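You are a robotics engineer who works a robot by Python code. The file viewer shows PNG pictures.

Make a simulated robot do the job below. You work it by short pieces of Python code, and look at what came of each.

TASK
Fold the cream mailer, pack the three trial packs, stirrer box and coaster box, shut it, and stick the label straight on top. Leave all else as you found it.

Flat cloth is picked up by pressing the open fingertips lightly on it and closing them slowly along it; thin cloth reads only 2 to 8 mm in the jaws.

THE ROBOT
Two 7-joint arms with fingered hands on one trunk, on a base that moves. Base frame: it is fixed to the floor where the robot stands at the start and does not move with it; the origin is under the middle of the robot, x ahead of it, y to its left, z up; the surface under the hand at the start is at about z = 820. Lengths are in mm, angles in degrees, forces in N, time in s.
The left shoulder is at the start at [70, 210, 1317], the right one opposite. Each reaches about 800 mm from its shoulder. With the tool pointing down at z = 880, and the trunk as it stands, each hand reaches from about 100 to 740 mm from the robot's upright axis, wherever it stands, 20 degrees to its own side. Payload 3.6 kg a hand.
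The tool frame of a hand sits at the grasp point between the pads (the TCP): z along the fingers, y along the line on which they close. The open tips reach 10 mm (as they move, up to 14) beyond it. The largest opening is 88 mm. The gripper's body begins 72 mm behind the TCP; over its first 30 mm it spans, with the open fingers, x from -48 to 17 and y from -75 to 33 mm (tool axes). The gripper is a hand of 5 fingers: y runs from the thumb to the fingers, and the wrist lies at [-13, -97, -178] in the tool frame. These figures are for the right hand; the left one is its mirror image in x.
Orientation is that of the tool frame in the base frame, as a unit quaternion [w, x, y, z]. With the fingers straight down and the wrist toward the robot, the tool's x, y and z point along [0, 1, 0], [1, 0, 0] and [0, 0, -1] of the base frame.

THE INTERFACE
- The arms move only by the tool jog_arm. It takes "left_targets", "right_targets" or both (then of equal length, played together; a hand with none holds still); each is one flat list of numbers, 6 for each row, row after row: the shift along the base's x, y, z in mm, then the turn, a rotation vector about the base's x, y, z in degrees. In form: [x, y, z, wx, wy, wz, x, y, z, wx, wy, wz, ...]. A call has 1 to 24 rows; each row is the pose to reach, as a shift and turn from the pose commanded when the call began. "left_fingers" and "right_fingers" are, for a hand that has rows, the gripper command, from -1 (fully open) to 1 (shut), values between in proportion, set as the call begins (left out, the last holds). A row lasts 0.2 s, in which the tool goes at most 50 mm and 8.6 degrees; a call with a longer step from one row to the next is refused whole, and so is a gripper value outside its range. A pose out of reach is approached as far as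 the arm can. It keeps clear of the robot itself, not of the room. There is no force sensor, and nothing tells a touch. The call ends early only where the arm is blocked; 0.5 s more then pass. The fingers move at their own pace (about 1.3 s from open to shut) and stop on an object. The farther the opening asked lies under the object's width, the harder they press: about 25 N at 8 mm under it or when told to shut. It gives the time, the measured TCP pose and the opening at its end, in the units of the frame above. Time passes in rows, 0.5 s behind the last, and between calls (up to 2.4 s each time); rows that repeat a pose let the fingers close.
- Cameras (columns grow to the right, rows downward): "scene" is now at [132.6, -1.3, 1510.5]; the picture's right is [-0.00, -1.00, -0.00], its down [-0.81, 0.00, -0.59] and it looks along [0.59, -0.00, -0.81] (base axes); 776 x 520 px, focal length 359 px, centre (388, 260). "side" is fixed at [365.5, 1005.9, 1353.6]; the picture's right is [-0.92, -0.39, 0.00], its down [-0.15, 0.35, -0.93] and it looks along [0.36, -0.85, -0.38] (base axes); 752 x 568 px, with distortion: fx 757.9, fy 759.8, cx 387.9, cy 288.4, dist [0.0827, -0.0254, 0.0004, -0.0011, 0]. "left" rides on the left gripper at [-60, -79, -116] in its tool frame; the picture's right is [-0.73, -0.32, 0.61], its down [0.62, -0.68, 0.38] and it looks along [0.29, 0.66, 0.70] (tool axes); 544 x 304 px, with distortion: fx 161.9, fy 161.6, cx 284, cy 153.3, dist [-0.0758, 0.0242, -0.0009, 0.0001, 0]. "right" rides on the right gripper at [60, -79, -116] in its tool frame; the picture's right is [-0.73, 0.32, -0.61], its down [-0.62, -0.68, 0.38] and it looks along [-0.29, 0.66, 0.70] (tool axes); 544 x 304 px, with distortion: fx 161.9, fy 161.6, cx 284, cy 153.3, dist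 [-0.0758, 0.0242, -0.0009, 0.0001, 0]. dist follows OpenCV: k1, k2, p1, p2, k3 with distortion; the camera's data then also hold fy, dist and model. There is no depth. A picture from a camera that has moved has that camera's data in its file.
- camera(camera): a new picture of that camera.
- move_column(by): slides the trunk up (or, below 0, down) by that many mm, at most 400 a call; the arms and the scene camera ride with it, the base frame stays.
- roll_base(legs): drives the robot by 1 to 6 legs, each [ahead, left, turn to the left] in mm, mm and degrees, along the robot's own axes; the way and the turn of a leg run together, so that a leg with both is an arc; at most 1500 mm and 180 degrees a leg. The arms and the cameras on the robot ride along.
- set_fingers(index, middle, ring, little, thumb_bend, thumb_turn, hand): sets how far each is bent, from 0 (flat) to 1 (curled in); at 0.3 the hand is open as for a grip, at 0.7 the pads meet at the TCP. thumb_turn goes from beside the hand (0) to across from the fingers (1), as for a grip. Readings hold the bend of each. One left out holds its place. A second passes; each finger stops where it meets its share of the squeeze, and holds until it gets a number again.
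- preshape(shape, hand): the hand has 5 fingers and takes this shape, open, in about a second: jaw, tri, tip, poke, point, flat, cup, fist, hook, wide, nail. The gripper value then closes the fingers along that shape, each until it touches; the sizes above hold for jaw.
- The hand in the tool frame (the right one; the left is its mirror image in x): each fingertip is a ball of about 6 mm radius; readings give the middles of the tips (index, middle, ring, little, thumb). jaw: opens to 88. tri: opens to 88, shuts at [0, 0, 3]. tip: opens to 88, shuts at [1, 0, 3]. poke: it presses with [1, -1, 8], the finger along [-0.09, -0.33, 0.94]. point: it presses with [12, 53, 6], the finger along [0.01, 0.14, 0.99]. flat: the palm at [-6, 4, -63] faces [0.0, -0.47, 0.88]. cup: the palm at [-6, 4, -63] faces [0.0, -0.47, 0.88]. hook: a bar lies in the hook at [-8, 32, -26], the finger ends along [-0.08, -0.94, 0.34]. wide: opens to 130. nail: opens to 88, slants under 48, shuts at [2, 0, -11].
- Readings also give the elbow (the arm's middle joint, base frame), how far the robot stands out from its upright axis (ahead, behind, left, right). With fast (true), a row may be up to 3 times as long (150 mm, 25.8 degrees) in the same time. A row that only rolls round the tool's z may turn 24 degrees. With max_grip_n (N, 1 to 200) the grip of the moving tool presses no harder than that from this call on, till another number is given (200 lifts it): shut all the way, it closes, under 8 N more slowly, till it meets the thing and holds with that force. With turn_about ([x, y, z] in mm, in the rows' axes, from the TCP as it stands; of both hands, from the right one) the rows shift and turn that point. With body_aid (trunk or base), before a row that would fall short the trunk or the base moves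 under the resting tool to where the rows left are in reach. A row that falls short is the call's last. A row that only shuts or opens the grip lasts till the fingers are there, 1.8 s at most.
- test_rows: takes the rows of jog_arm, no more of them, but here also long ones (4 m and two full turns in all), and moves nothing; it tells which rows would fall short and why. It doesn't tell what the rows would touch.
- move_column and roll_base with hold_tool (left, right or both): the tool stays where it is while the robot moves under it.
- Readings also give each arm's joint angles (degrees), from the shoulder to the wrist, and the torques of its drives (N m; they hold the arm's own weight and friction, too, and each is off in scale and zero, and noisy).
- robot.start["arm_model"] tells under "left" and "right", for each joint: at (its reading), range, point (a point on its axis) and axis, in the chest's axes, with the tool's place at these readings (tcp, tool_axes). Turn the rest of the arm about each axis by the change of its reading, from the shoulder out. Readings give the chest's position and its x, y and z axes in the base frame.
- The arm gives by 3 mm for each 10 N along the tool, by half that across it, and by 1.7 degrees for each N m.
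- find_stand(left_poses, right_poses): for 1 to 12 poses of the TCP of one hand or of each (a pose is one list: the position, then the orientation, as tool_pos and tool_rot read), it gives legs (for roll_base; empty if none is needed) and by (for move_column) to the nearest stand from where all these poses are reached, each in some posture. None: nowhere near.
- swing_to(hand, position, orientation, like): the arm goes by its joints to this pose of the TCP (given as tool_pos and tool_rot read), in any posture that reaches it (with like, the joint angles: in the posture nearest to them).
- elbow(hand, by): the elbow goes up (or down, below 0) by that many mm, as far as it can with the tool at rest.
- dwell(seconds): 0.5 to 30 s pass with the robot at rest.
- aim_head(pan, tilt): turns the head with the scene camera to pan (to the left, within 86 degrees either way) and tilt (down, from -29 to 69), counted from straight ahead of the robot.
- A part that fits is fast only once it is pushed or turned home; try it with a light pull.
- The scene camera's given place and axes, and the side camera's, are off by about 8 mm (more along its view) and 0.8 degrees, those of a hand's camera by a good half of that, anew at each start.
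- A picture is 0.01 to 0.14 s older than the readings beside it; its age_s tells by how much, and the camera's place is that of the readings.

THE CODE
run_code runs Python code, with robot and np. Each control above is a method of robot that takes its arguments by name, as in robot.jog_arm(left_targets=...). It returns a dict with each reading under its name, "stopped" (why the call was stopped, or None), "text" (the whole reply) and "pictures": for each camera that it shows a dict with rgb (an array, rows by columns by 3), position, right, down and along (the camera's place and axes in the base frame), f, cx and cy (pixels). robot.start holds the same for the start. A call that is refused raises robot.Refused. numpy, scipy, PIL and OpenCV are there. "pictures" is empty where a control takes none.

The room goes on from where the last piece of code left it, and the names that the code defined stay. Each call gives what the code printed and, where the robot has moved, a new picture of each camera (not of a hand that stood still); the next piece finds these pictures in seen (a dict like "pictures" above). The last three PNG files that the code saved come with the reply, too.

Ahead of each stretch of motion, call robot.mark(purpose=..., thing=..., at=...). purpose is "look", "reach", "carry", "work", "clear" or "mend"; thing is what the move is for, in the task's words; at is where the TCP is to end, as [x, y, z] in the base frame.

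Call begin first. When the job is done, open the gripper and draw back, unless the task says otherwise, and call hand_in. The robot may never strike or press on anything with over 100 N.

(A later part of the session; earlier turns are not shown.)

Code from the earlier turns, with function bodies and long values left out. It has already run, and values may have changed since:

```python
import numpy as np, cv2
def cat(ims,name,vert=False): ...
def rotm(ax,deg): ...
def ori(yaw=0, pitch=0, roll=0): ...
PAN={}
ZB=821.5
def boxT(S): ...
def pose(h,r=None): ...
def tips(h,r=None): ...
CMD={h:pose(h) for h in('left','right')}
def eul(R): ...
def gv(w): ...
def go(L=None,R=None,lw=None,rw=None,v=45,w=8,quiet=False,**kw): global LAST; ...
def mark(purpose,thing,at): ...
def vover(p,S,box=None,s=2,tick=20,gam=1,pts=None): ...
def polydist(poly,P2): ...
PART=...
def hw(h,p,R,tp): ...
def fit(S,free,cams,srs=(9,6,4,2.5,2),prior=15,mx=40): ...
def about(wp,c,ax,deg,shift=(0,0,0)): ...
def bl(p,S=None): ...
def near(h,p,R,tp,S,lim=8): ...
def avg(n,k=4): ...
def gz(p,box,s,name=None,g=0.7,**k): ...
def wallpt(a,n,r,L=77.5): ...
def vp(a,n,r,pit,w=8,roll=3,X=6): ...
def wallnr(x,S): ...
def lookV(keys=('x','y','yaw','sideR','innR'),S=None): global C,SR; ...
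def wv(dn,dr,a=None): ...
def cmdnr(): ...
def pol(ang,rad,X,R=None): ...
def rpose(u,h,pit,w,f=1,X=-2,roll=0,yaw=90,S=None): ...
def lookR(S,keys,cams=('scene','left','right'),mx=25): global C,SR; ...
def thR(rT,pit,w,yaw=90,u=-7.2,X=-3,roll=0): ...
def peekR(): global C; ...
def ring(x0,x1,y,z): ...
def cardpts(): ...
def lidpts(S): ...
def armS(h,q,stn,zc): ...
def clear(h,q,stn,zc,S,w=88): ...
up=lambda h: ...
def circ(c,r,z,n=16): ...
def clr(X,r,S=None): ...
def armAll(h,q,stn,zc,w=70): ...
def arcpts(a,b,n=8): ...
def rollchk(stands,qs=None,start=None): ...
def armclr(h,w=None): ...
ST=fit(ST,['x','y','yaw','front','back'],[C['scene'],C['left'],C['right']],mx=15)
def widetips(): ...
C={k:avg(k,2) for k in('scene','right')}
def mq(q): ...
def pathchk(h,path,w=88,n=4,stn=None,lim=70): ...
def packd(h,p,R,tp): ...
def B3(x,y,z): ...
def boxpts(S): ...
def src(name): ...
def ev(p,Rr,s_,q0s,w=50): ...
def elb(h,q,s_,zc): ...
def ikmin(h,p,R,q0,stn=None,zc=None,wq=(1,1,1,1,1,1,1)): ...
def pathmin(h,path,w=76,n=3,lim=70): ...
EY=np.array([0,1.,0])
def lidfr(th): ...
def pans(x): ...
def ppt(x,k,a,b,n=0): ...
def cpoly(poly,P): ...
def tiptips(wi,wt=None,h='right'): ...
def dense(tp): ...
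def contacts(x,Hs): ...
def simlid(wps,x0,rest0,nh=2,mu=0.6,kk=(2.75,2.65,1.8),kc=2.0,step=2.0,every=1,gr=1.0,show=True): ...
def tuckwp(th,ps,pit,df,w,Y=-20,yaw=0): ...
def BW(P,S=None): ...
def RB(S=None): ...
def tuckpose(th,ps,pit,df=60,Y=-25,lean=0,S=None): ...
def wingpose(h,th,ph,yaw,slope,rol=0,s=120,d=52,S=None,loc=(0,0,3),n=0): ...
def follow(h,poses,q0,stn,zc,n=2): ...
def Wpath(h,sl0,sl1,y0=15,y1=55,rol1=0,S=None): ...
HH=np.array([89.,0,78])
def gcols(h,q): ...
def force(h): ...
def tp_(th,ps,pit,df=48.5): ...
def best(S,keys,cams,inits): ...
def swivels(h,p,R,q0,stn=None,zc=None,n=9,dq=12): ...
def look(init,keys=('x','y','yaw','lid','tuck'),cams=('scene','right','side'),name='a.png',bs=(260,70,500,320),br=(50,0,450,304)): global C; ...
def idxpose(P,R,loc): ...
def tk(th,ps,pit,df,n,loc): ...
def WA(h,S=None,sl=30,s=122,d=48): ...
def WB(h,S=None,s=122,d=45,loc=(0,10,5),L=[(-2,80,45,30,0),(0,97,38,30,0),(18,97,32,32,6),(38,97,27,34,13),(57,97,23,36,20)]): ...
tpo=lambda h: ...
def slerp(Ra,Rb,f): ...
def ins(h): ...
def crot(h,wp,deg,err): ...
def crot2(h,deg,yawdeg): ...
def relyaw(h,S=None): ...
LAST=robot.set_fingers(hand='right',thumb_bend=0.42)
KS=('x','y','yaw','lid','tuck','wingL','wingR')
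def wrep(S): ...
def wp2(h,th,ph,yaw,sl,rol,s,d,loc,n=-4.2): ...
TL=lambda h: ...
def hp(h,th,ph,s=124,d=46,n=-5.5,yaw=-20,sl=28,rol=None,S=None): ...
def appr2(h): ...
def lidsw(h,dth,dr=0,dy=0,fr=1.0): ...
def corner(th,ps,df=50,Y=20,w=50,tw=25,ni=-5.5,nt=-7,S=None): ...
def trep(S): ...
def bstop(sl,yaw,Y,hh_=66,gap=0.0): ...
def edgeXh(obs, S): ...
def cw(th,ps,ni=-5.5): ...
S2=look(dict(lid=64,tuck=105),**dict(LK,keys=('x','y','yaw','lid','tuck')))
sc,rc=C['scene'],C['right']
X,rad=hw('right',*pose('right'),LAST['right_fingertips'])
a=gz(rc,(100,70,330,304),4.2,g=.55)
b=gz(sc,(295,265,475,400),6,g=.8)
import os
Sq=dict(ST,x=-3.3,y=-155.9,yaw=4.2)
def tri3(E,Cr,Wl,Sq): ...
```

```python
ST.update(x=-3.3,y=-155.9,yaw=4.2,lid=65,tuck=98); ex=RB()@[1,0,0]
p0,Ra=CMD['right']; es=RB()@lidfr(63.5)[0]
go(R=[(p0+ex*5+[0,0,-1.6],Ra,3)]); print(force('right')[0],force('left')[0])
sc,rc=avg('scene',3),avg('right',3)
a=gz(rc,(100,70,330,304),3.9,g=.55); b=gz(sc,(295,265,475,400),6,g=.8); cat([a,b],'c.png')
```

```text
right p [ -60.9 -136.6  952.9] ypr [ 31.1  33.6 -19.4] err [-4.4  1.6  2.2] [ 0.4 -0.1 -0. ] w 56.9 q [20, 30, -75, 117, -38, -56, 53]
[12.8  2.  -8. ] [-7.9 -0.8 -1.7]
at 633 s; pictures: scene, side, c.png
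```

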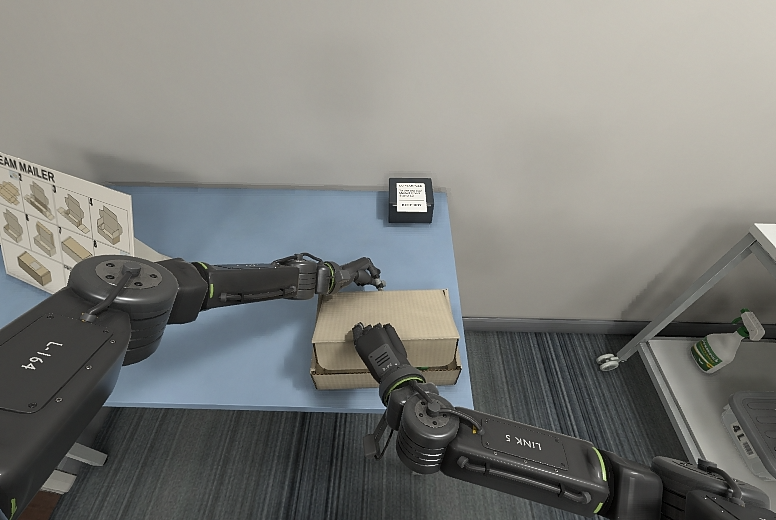

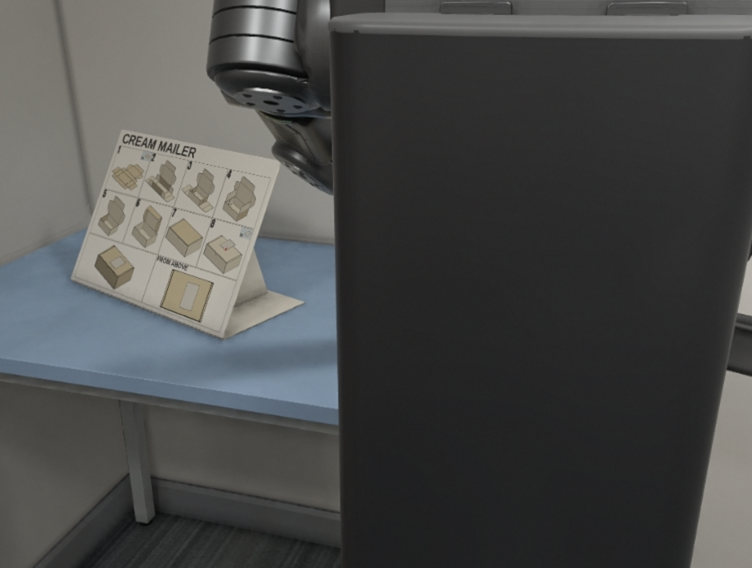

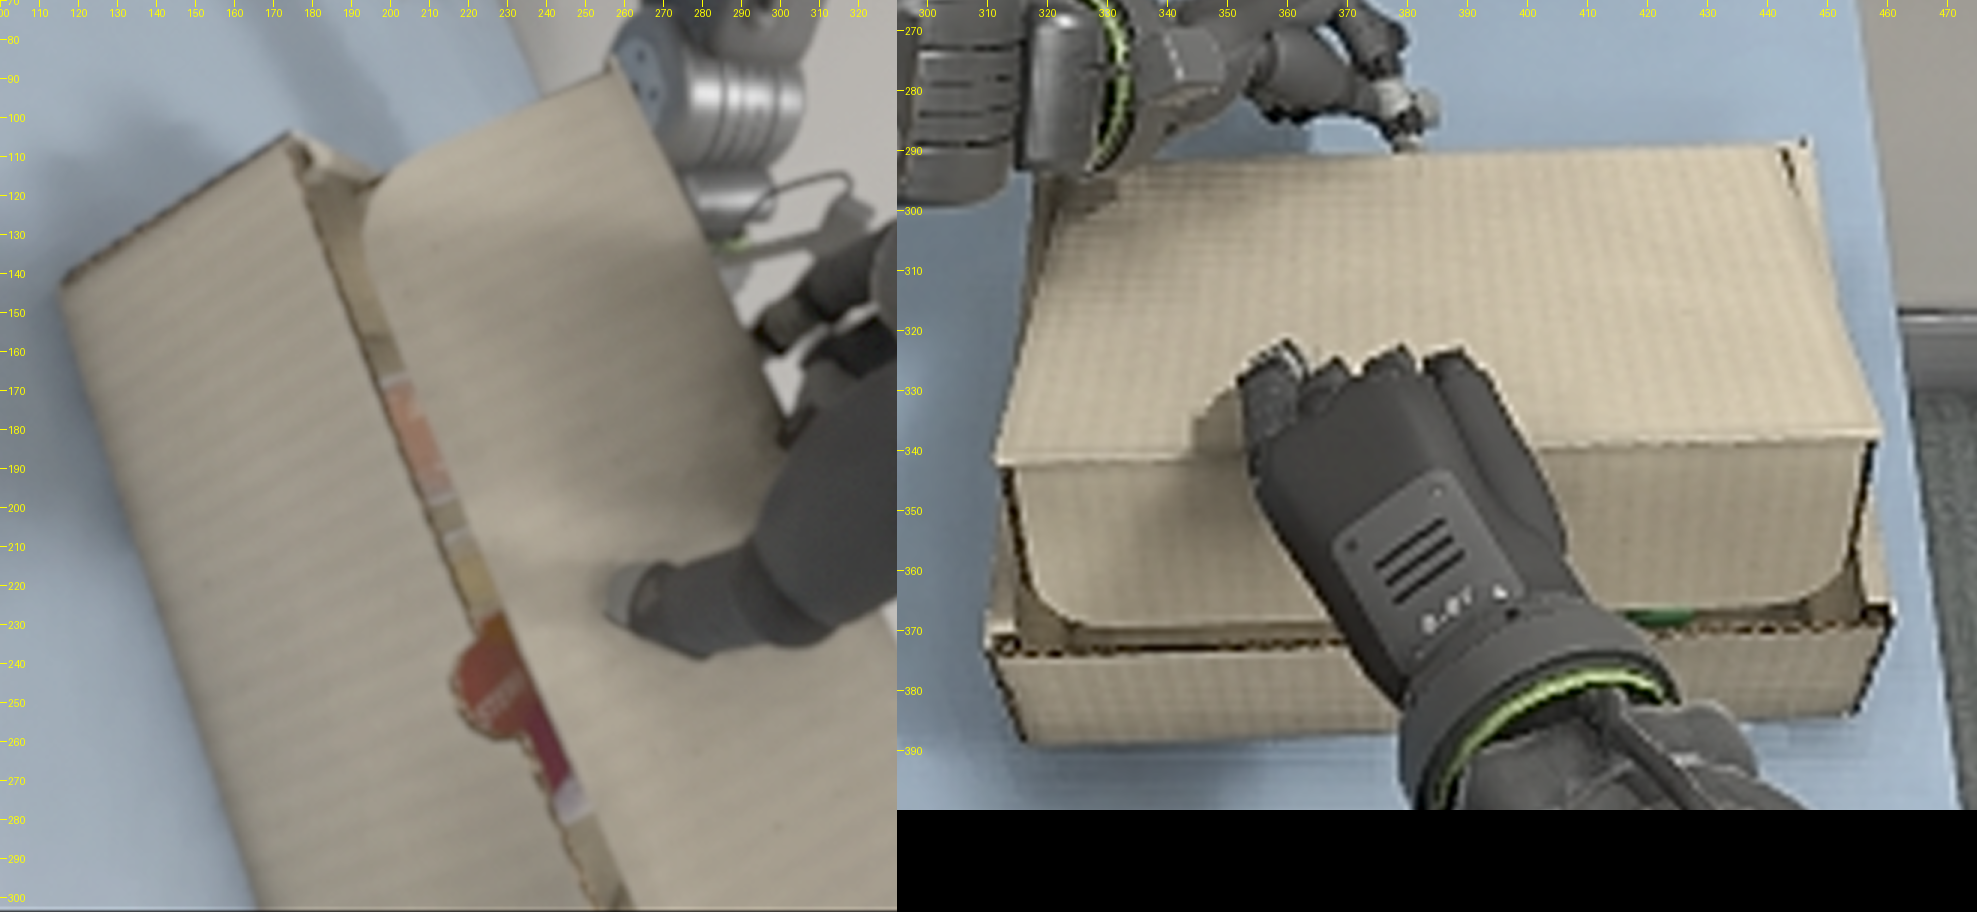

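```python
Sq=dict(ST,x=-2,y=-155.9,yaw=4.0)
tri3([(sc,(328,369.6)),(sc,(440,366.0)),(rc,(198.5,146)),(rc,(263,302))],[(sc,(311.5,342.5)),(sc,(459,337.7)),(rc,(258,89)),(rc,(299,178))],[(sc,(328,373.6)),(sc,(440,369.5)),(rc,(184,136)),(rc,(254.5,302))],Sq)
print(np.round([bl(t,Sq) for t in tips('right')[[0,4]]],1),LAST['right_fingertips'][0],LAST['right_fingertips'][4],LAST['left_fingertips'][0])
```

```text
edge (array([-79.2,  81.1]), array([ 1.2, -1.2,  1.2, -1.2])) crease (array([-61.6, 150.5]), array([ 1.1, -1.1,  1.1, -1.1])) wall (array([-83.9,  76. ]), array([ 0.8, -0.8, -0.1,  0. ]))
th 64.3 167.1 psi 101.5 71.6 R 168.2
[[-32.8  42.3 968.9]
 [-79.1   5.3 932.5]] [0.0, 34.9, 2.8] [0.8, -34.7, 2.5] [-5.1, -17.5, -6.7]
at 633 s; pictures: none, as the robot has not moved
```

```python
ST.update(x=-2,y=-155.9,yaw=4.0,lid=65.8,tuck=101.5)
c=BW(HH); ax=RB()@EY; G=CMD['right']
P=[about(G,c,ax,-a) for a in(3.5,7.5)]
for p,Rr in P: print(near('right',p,Rr,LAST['right_fingertips'],dict(ST,lid=73),10))
go(R=P,v=5); print(force('right')[0],force('left')[0])
sc,rc=avg('scene',3),avg('right',3)
a=gz(rc,(100,70,330,304),3.9,g=.55); b=gz(sc,(295,265,475,400),6,g=.8); cat([a,b],'c.png')
```

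```text
['tuck:thumb--6']
['front:thumb+9', 'lid:index-1', 'tuck:thumb--7']
right p [ -66.6 -135.8  934.5] ypr [ 28.3  40.9 -23. ] err [-4.6  2.8  2.8] [ 0.1 -0.3 -0.1] w 57.1 q [16, 29, -75, 111, -56, -52, 62]
[12.9  1.8 -7.2] [-8.8  0.1 -1.5]
at 637 s; pictures: scene, right, side, c.png
```

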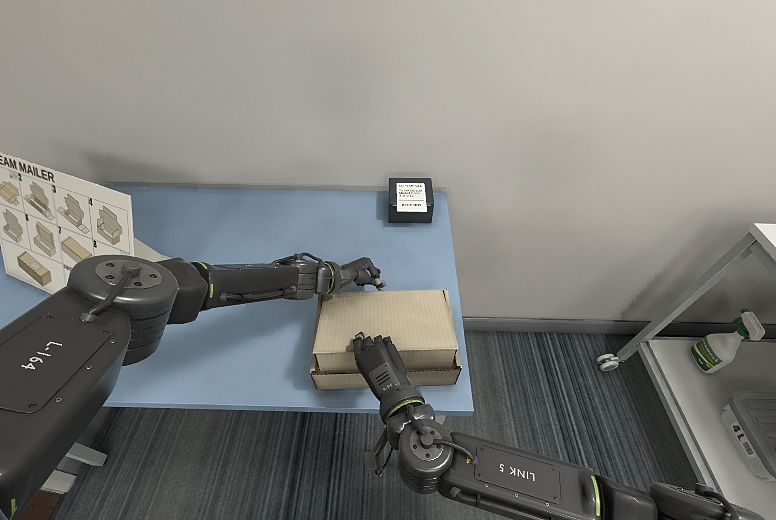

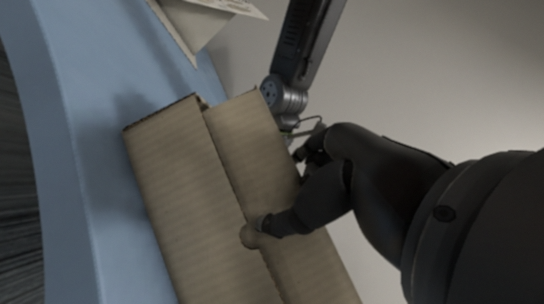

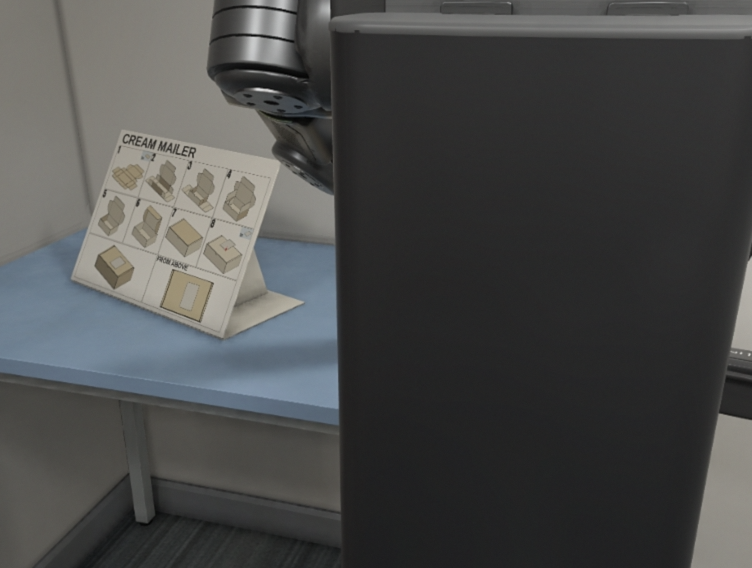

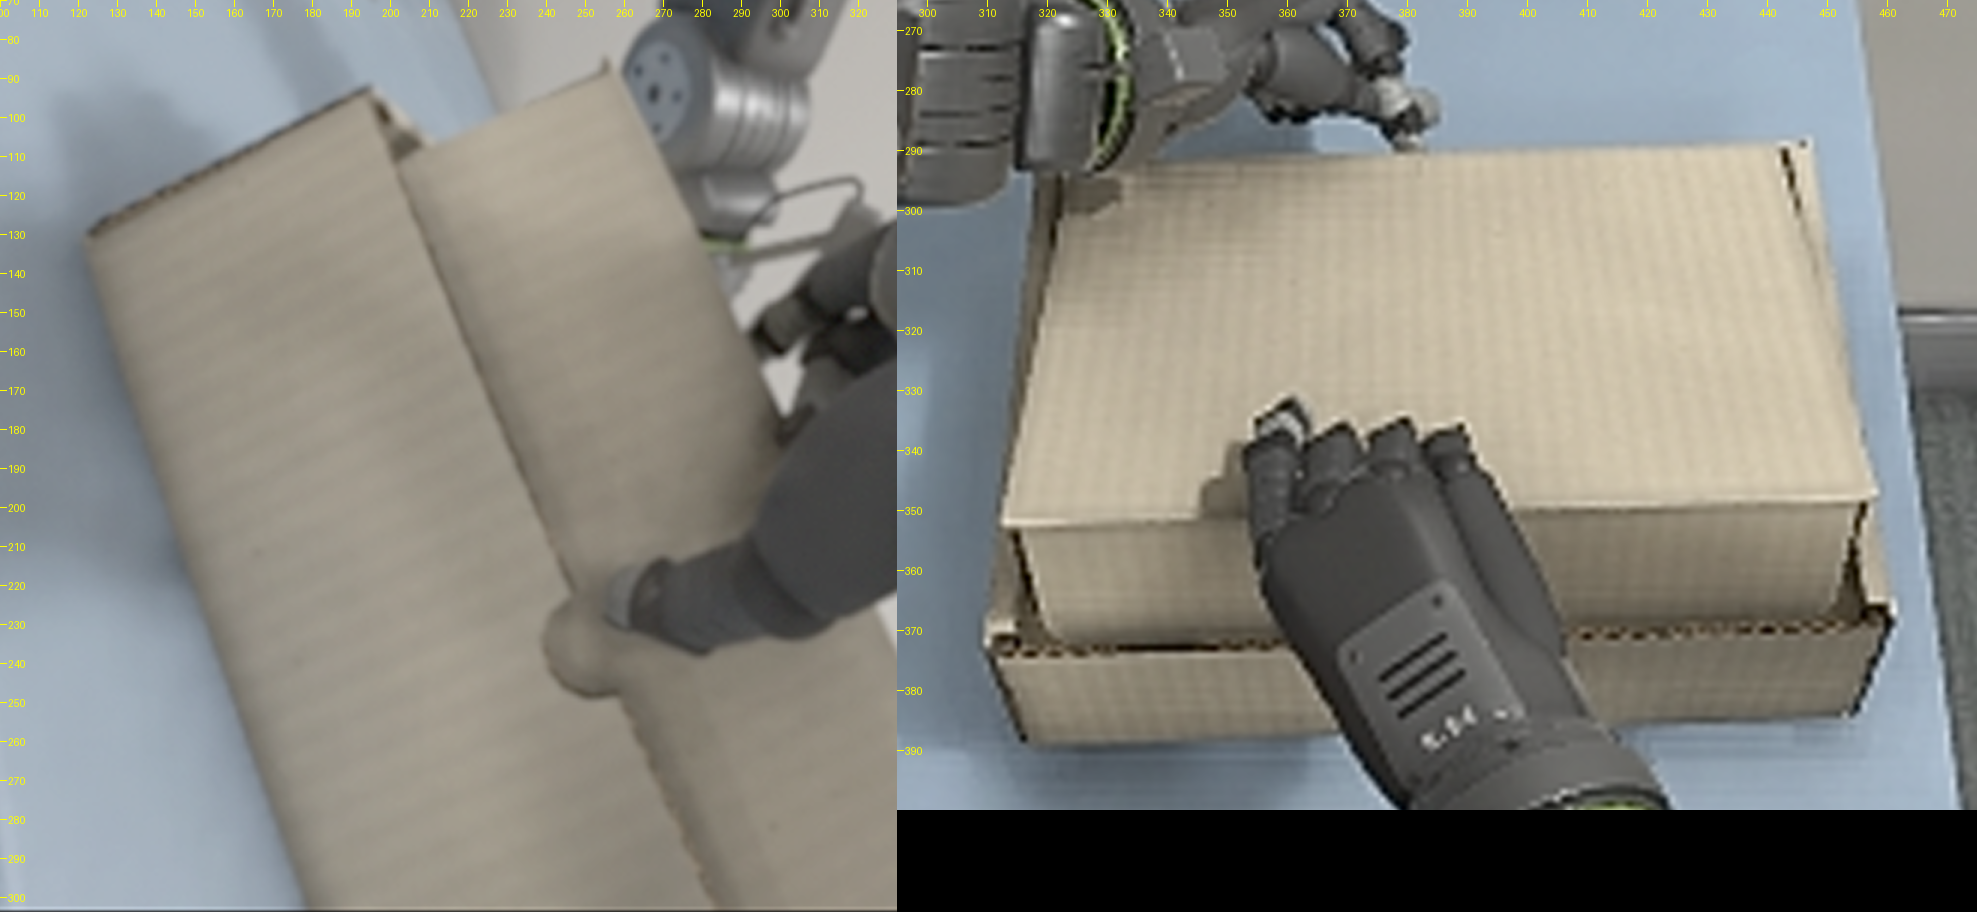

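```python
Rk=None
I0=tips('right')[0]; loc=np.array(LAST['right_fingertips'][0]); Ib=np.array(bl(I0))-[0,0,ZB]; print(Ib)
Rnow=CMD['right'][1]; R22=rotm(RB()@EY,19)@Rnow; print(eul(R22))
def ip(th,s,Rr,n=-6.5,Y=42): return BW(ppt((th,0,0),'lid',s,Y,n))-Rr@loc,Rr
v=Ib-HH; es,ed=lidfr(71.5); print(v@es,v@ed)
P=[ip(72,143,rotm(RB()@EY,7)@Rnow),ip(72.5,145,R22),ip(78,146,R22),ip(84,146,R22),ip(88,146,R22)]
for (p,Rr),th in zip(P,(72,72.5,78,84,88)): print(near('right',p,Rr,LAST['right_fingertips'],dict(ST,lid=th+1.5,tuck=100-(th-72)*.5),8))
pl,Rl=CMD['left']; ex=RB()@[1,0,0]; ey=RB()@EY
mark('work','cream mailer lid',P[-1][0])
go(R=P[:2],v=5,w=5); print(force('right')[0],force('left')[0])
go(R=P[2:],L=[(pl+ex*12,Rl,6),(pl+ex*16+ey*45+[0,0,60],Rl,18)],v=7,w=5); print(force('right')[0])
sc,rc=avg('scene',3),avg('right',3)
a=gz(rc,(100,70,330,304),3.9,g=.55); b=gz(sc,(295,265,475,400),6,g=.8); cat([a,b],'c.png')
```

```text
[-41.    43.3  131.33]
[ 34.23  22.82 -14.11]
140.20685911791614 -9.327924424993443
['lid:index--1', 'tuck:thumb-7']
['lid:index--1']
['lid:index--1']
['lid:index--1']
['lid:index--1']
right p [ -77.3 -136.5  939. ] ypr [ 34.2  23.1 -14.4] err [ 0.3  1.4 -0.3] [-0.1 -0.4  0. ] w 56.7 q [22, 30, -74, 119, -23, -60, 48]
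[-1.2  0.3 -1.5] [ 1.6 -0.9 -2.1]
left p [ 118.  -105.8  939.9] ypr [-12.5  -0.2 -47. ] err [ 0.3 -0.7  0.4] [0.1 0.2 0.1] w 0.2 q [76, 26, -122, 64, 23, 15, 122]
right p [ -86.3 -136.1  900.7] ypr [ 34.1  23.2 -14.4] err [ 0.7  2.5 -0.4] [ 0.  -0.5 -0. ] w 59.3 q [18, 29, -75, 113, -29, -55, 52]
[-0.9 -0.7 -3.4]
at 643 s; pictures: scene, right, left, side, c.png
```

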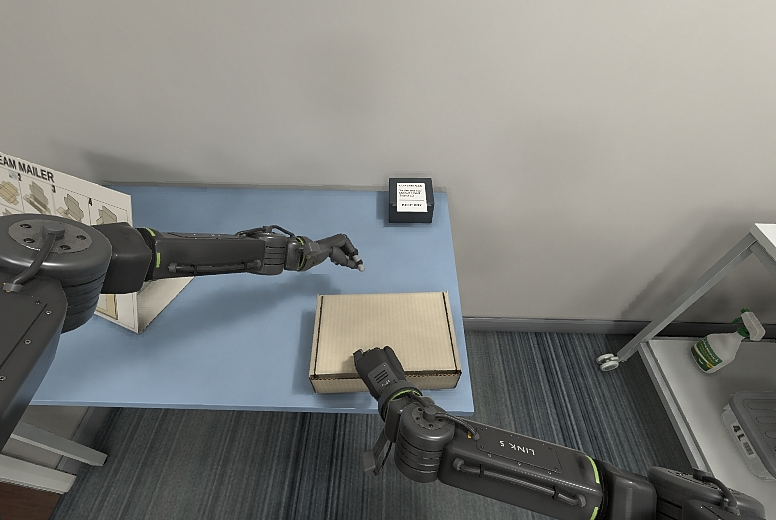

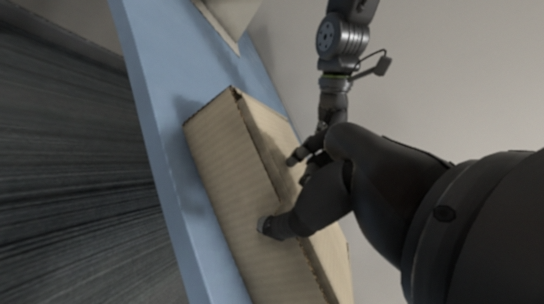

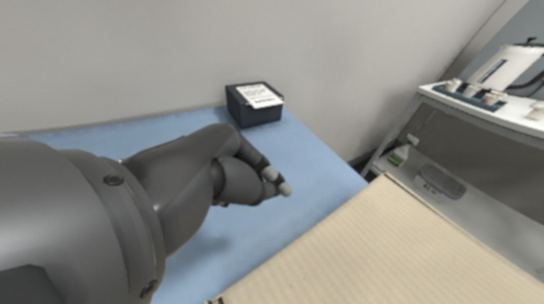

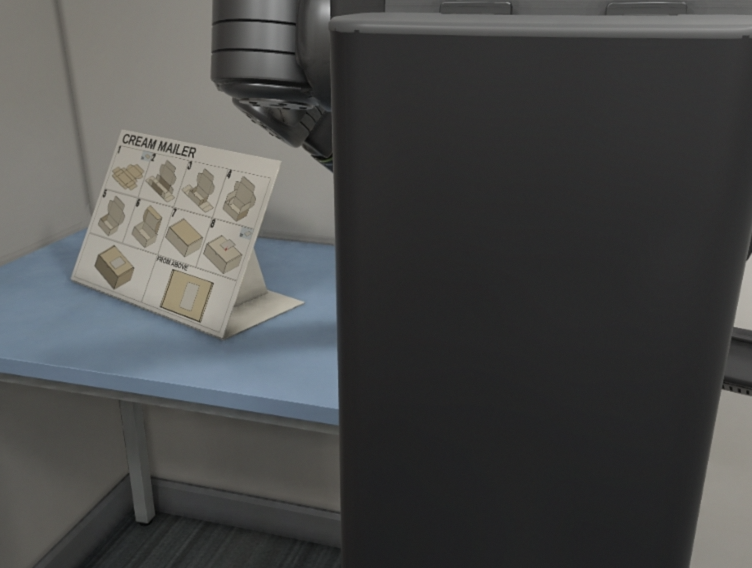

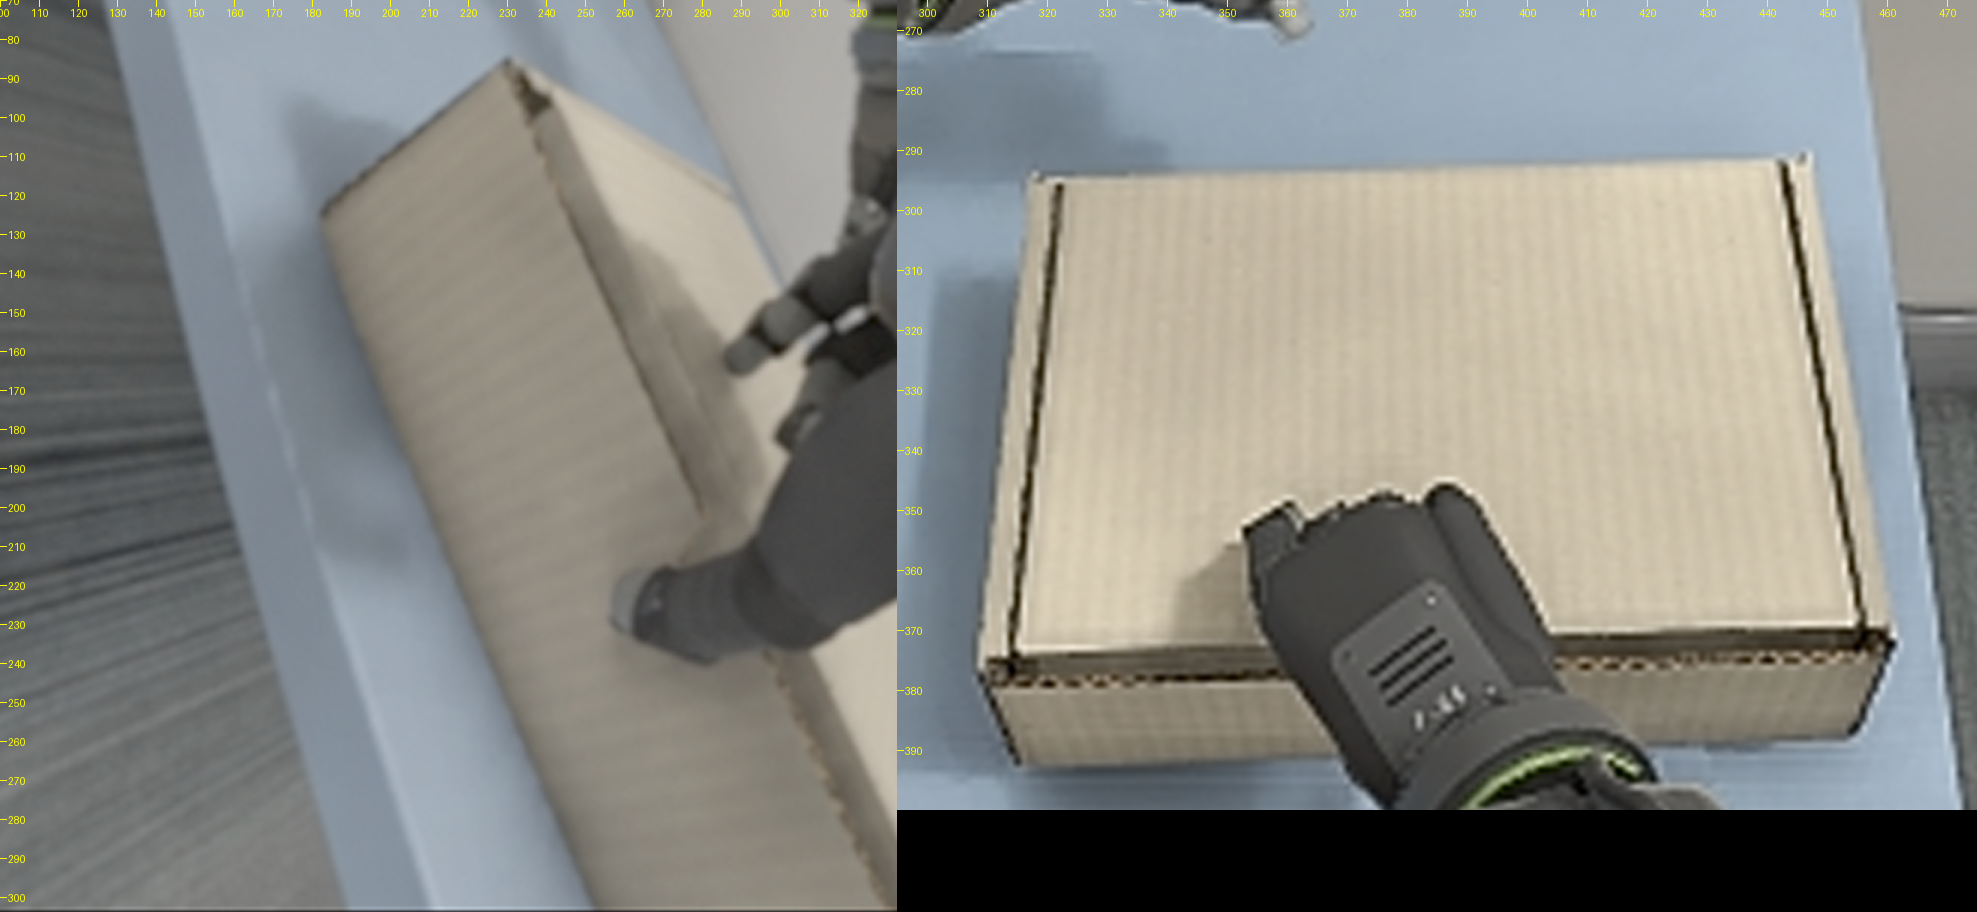

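```python
p0,Ra=CMD['right']
for dz in(6,10):
    go(R=[(p0+[0,0,-dz],Ra,4)],quiet=True); f=force('right')[0]; print(dz,f,(np.array(bl(tips('right')[0]))-[0,0,ZB]).round(1),LAST['right_fingertips'][0])
    if f[2]<-9: break
sc,rc=avg('scene',3),avg('right',3)
a=gz(rc,(150,70,330,304),3.9,g=.55); b=gz(sc,(295,265,475,400),6,g=.8); cat([a,b],'c.png')
```

```text
6 [-0.2  0.2 -4. ] [-55.6  44.7  84.1] [0.7, 34.5, 3.1]
10 [-0.2  0.6 -4.4] [-55.7  44.9  79.8] [0.7, 34.5, 3.1]
at 645 s; pictures: scene, right, side, c.png
```

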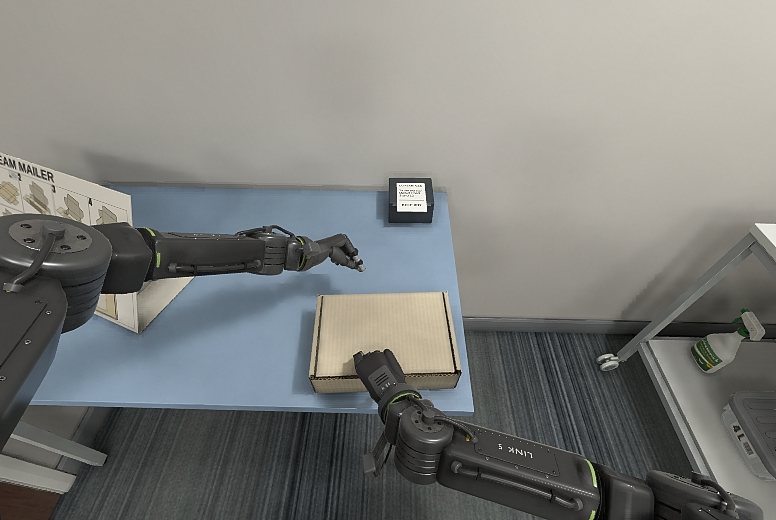

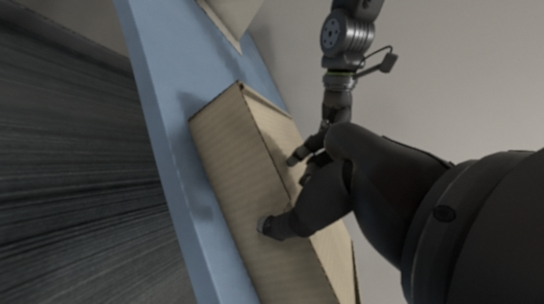

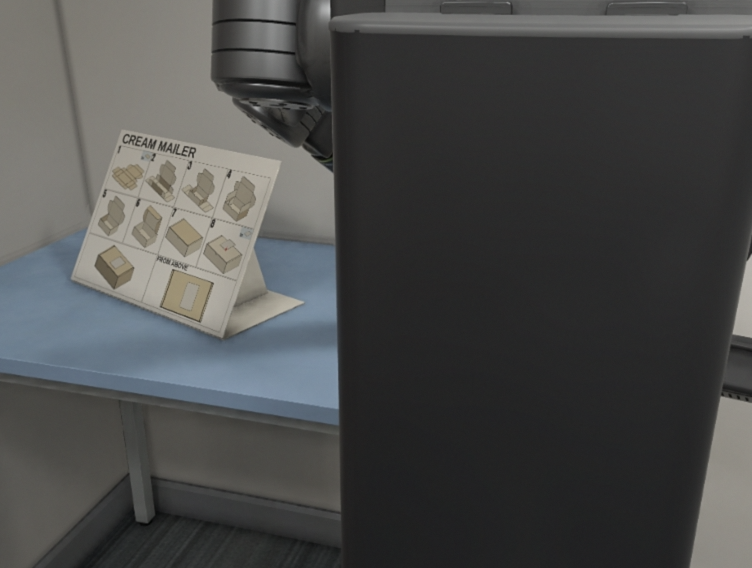

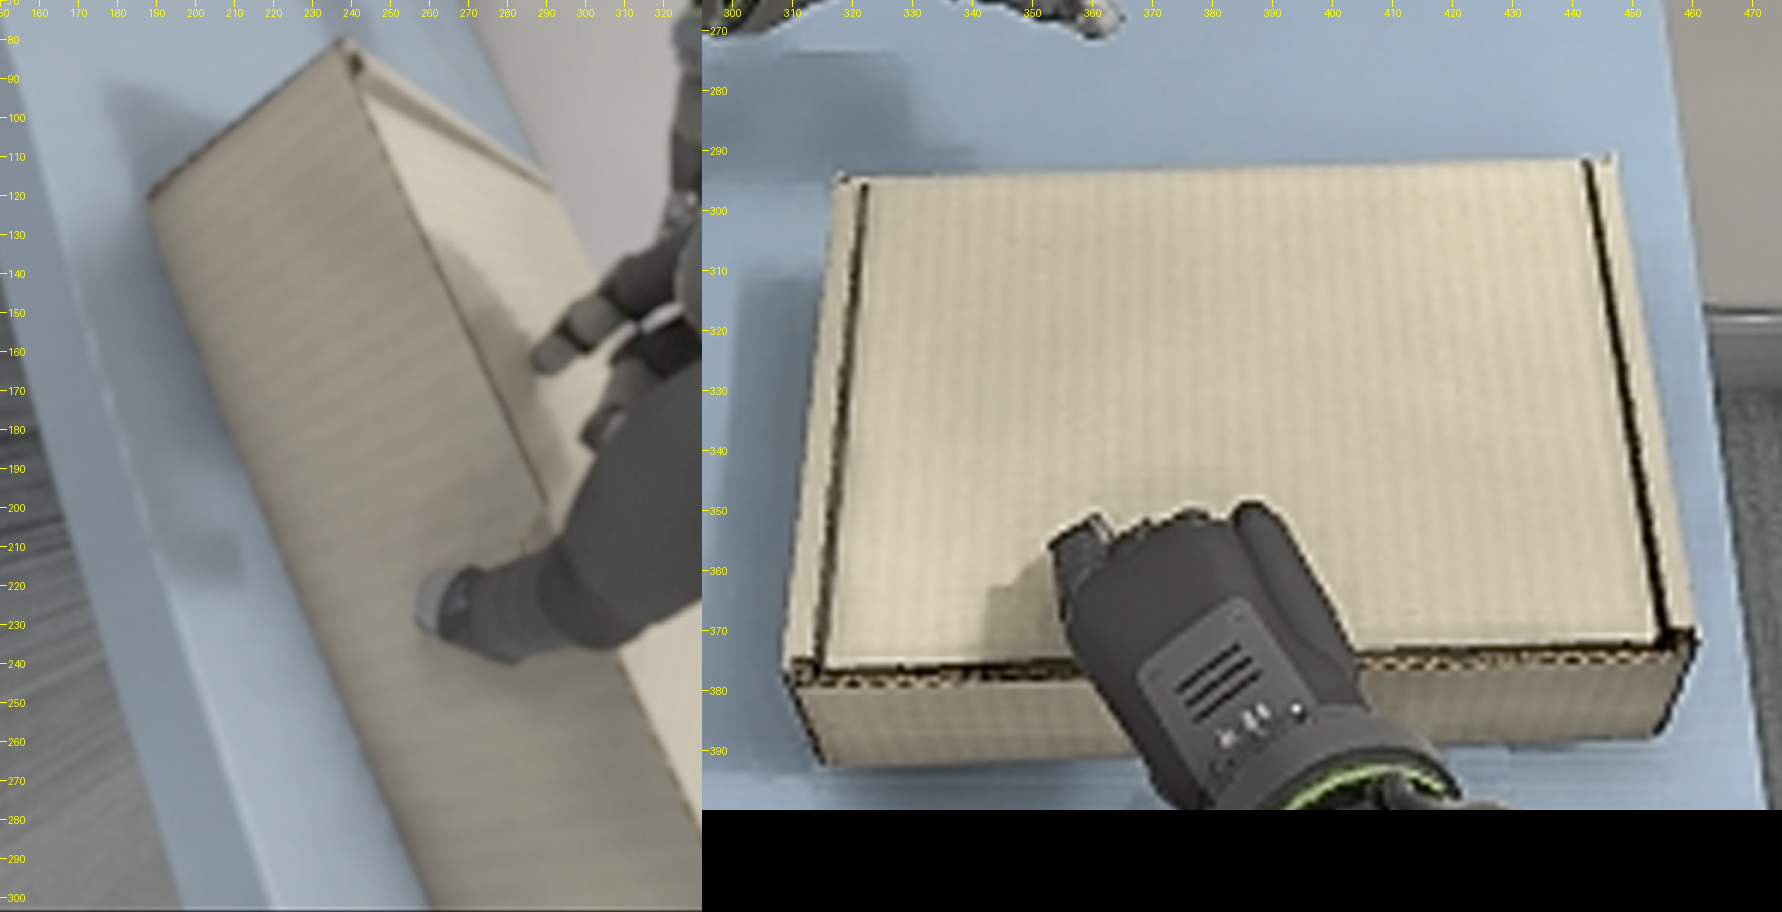

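```python
p0,Ra=CMD['right']
mark('clear','cream mailer lid',p0+[-10,-40,95])
go(R=[(p0+[-3,0,20],Ra,10),(p0+[-10,-40,95],ori(30,30),28)])
S_=avg('scene',6); L_=avg('left',6); R_=avg('right',4); D_=avg('side',6)
S2=fit(dict(ST,x=-9,lid=91.5,tuck=90,wingL=90,wingR=90),['x','y','yaw','lid'],[S_,L_,R_]); print({k:S2[k] for k in KS})
cat([gz(S_,(375,165,445,235),13,g=.8),gz(L_,(215,70,295,140),13,g=.7)],'a.png')
gz(D_,(70,200,270,345),8,'b.png',g=.8); cat([vover(R_,S2,(100,40,420,304),3,gam=.6),vover(S_,S2,(295,265,475,400),5.5)],'c.png')
```

```text
right p [ -95.9 -177.   985.8] ypr [29.8 30.1 -0.2] err [ 1.1  1.5 -0.3] [-0.1 -0.2 -0.2] w 55.9 q [15, 42, -66, 132, -25, -52, 61]
{'x': -9.2, 'y': -153.4, 'yaw': 3.6, 'lid': 101.6, 'tuck': 90, 'wingL': 90, 'wingR': 90}
at 650 s; pictures: scene, right, side, a.png, b.png, c.png
```

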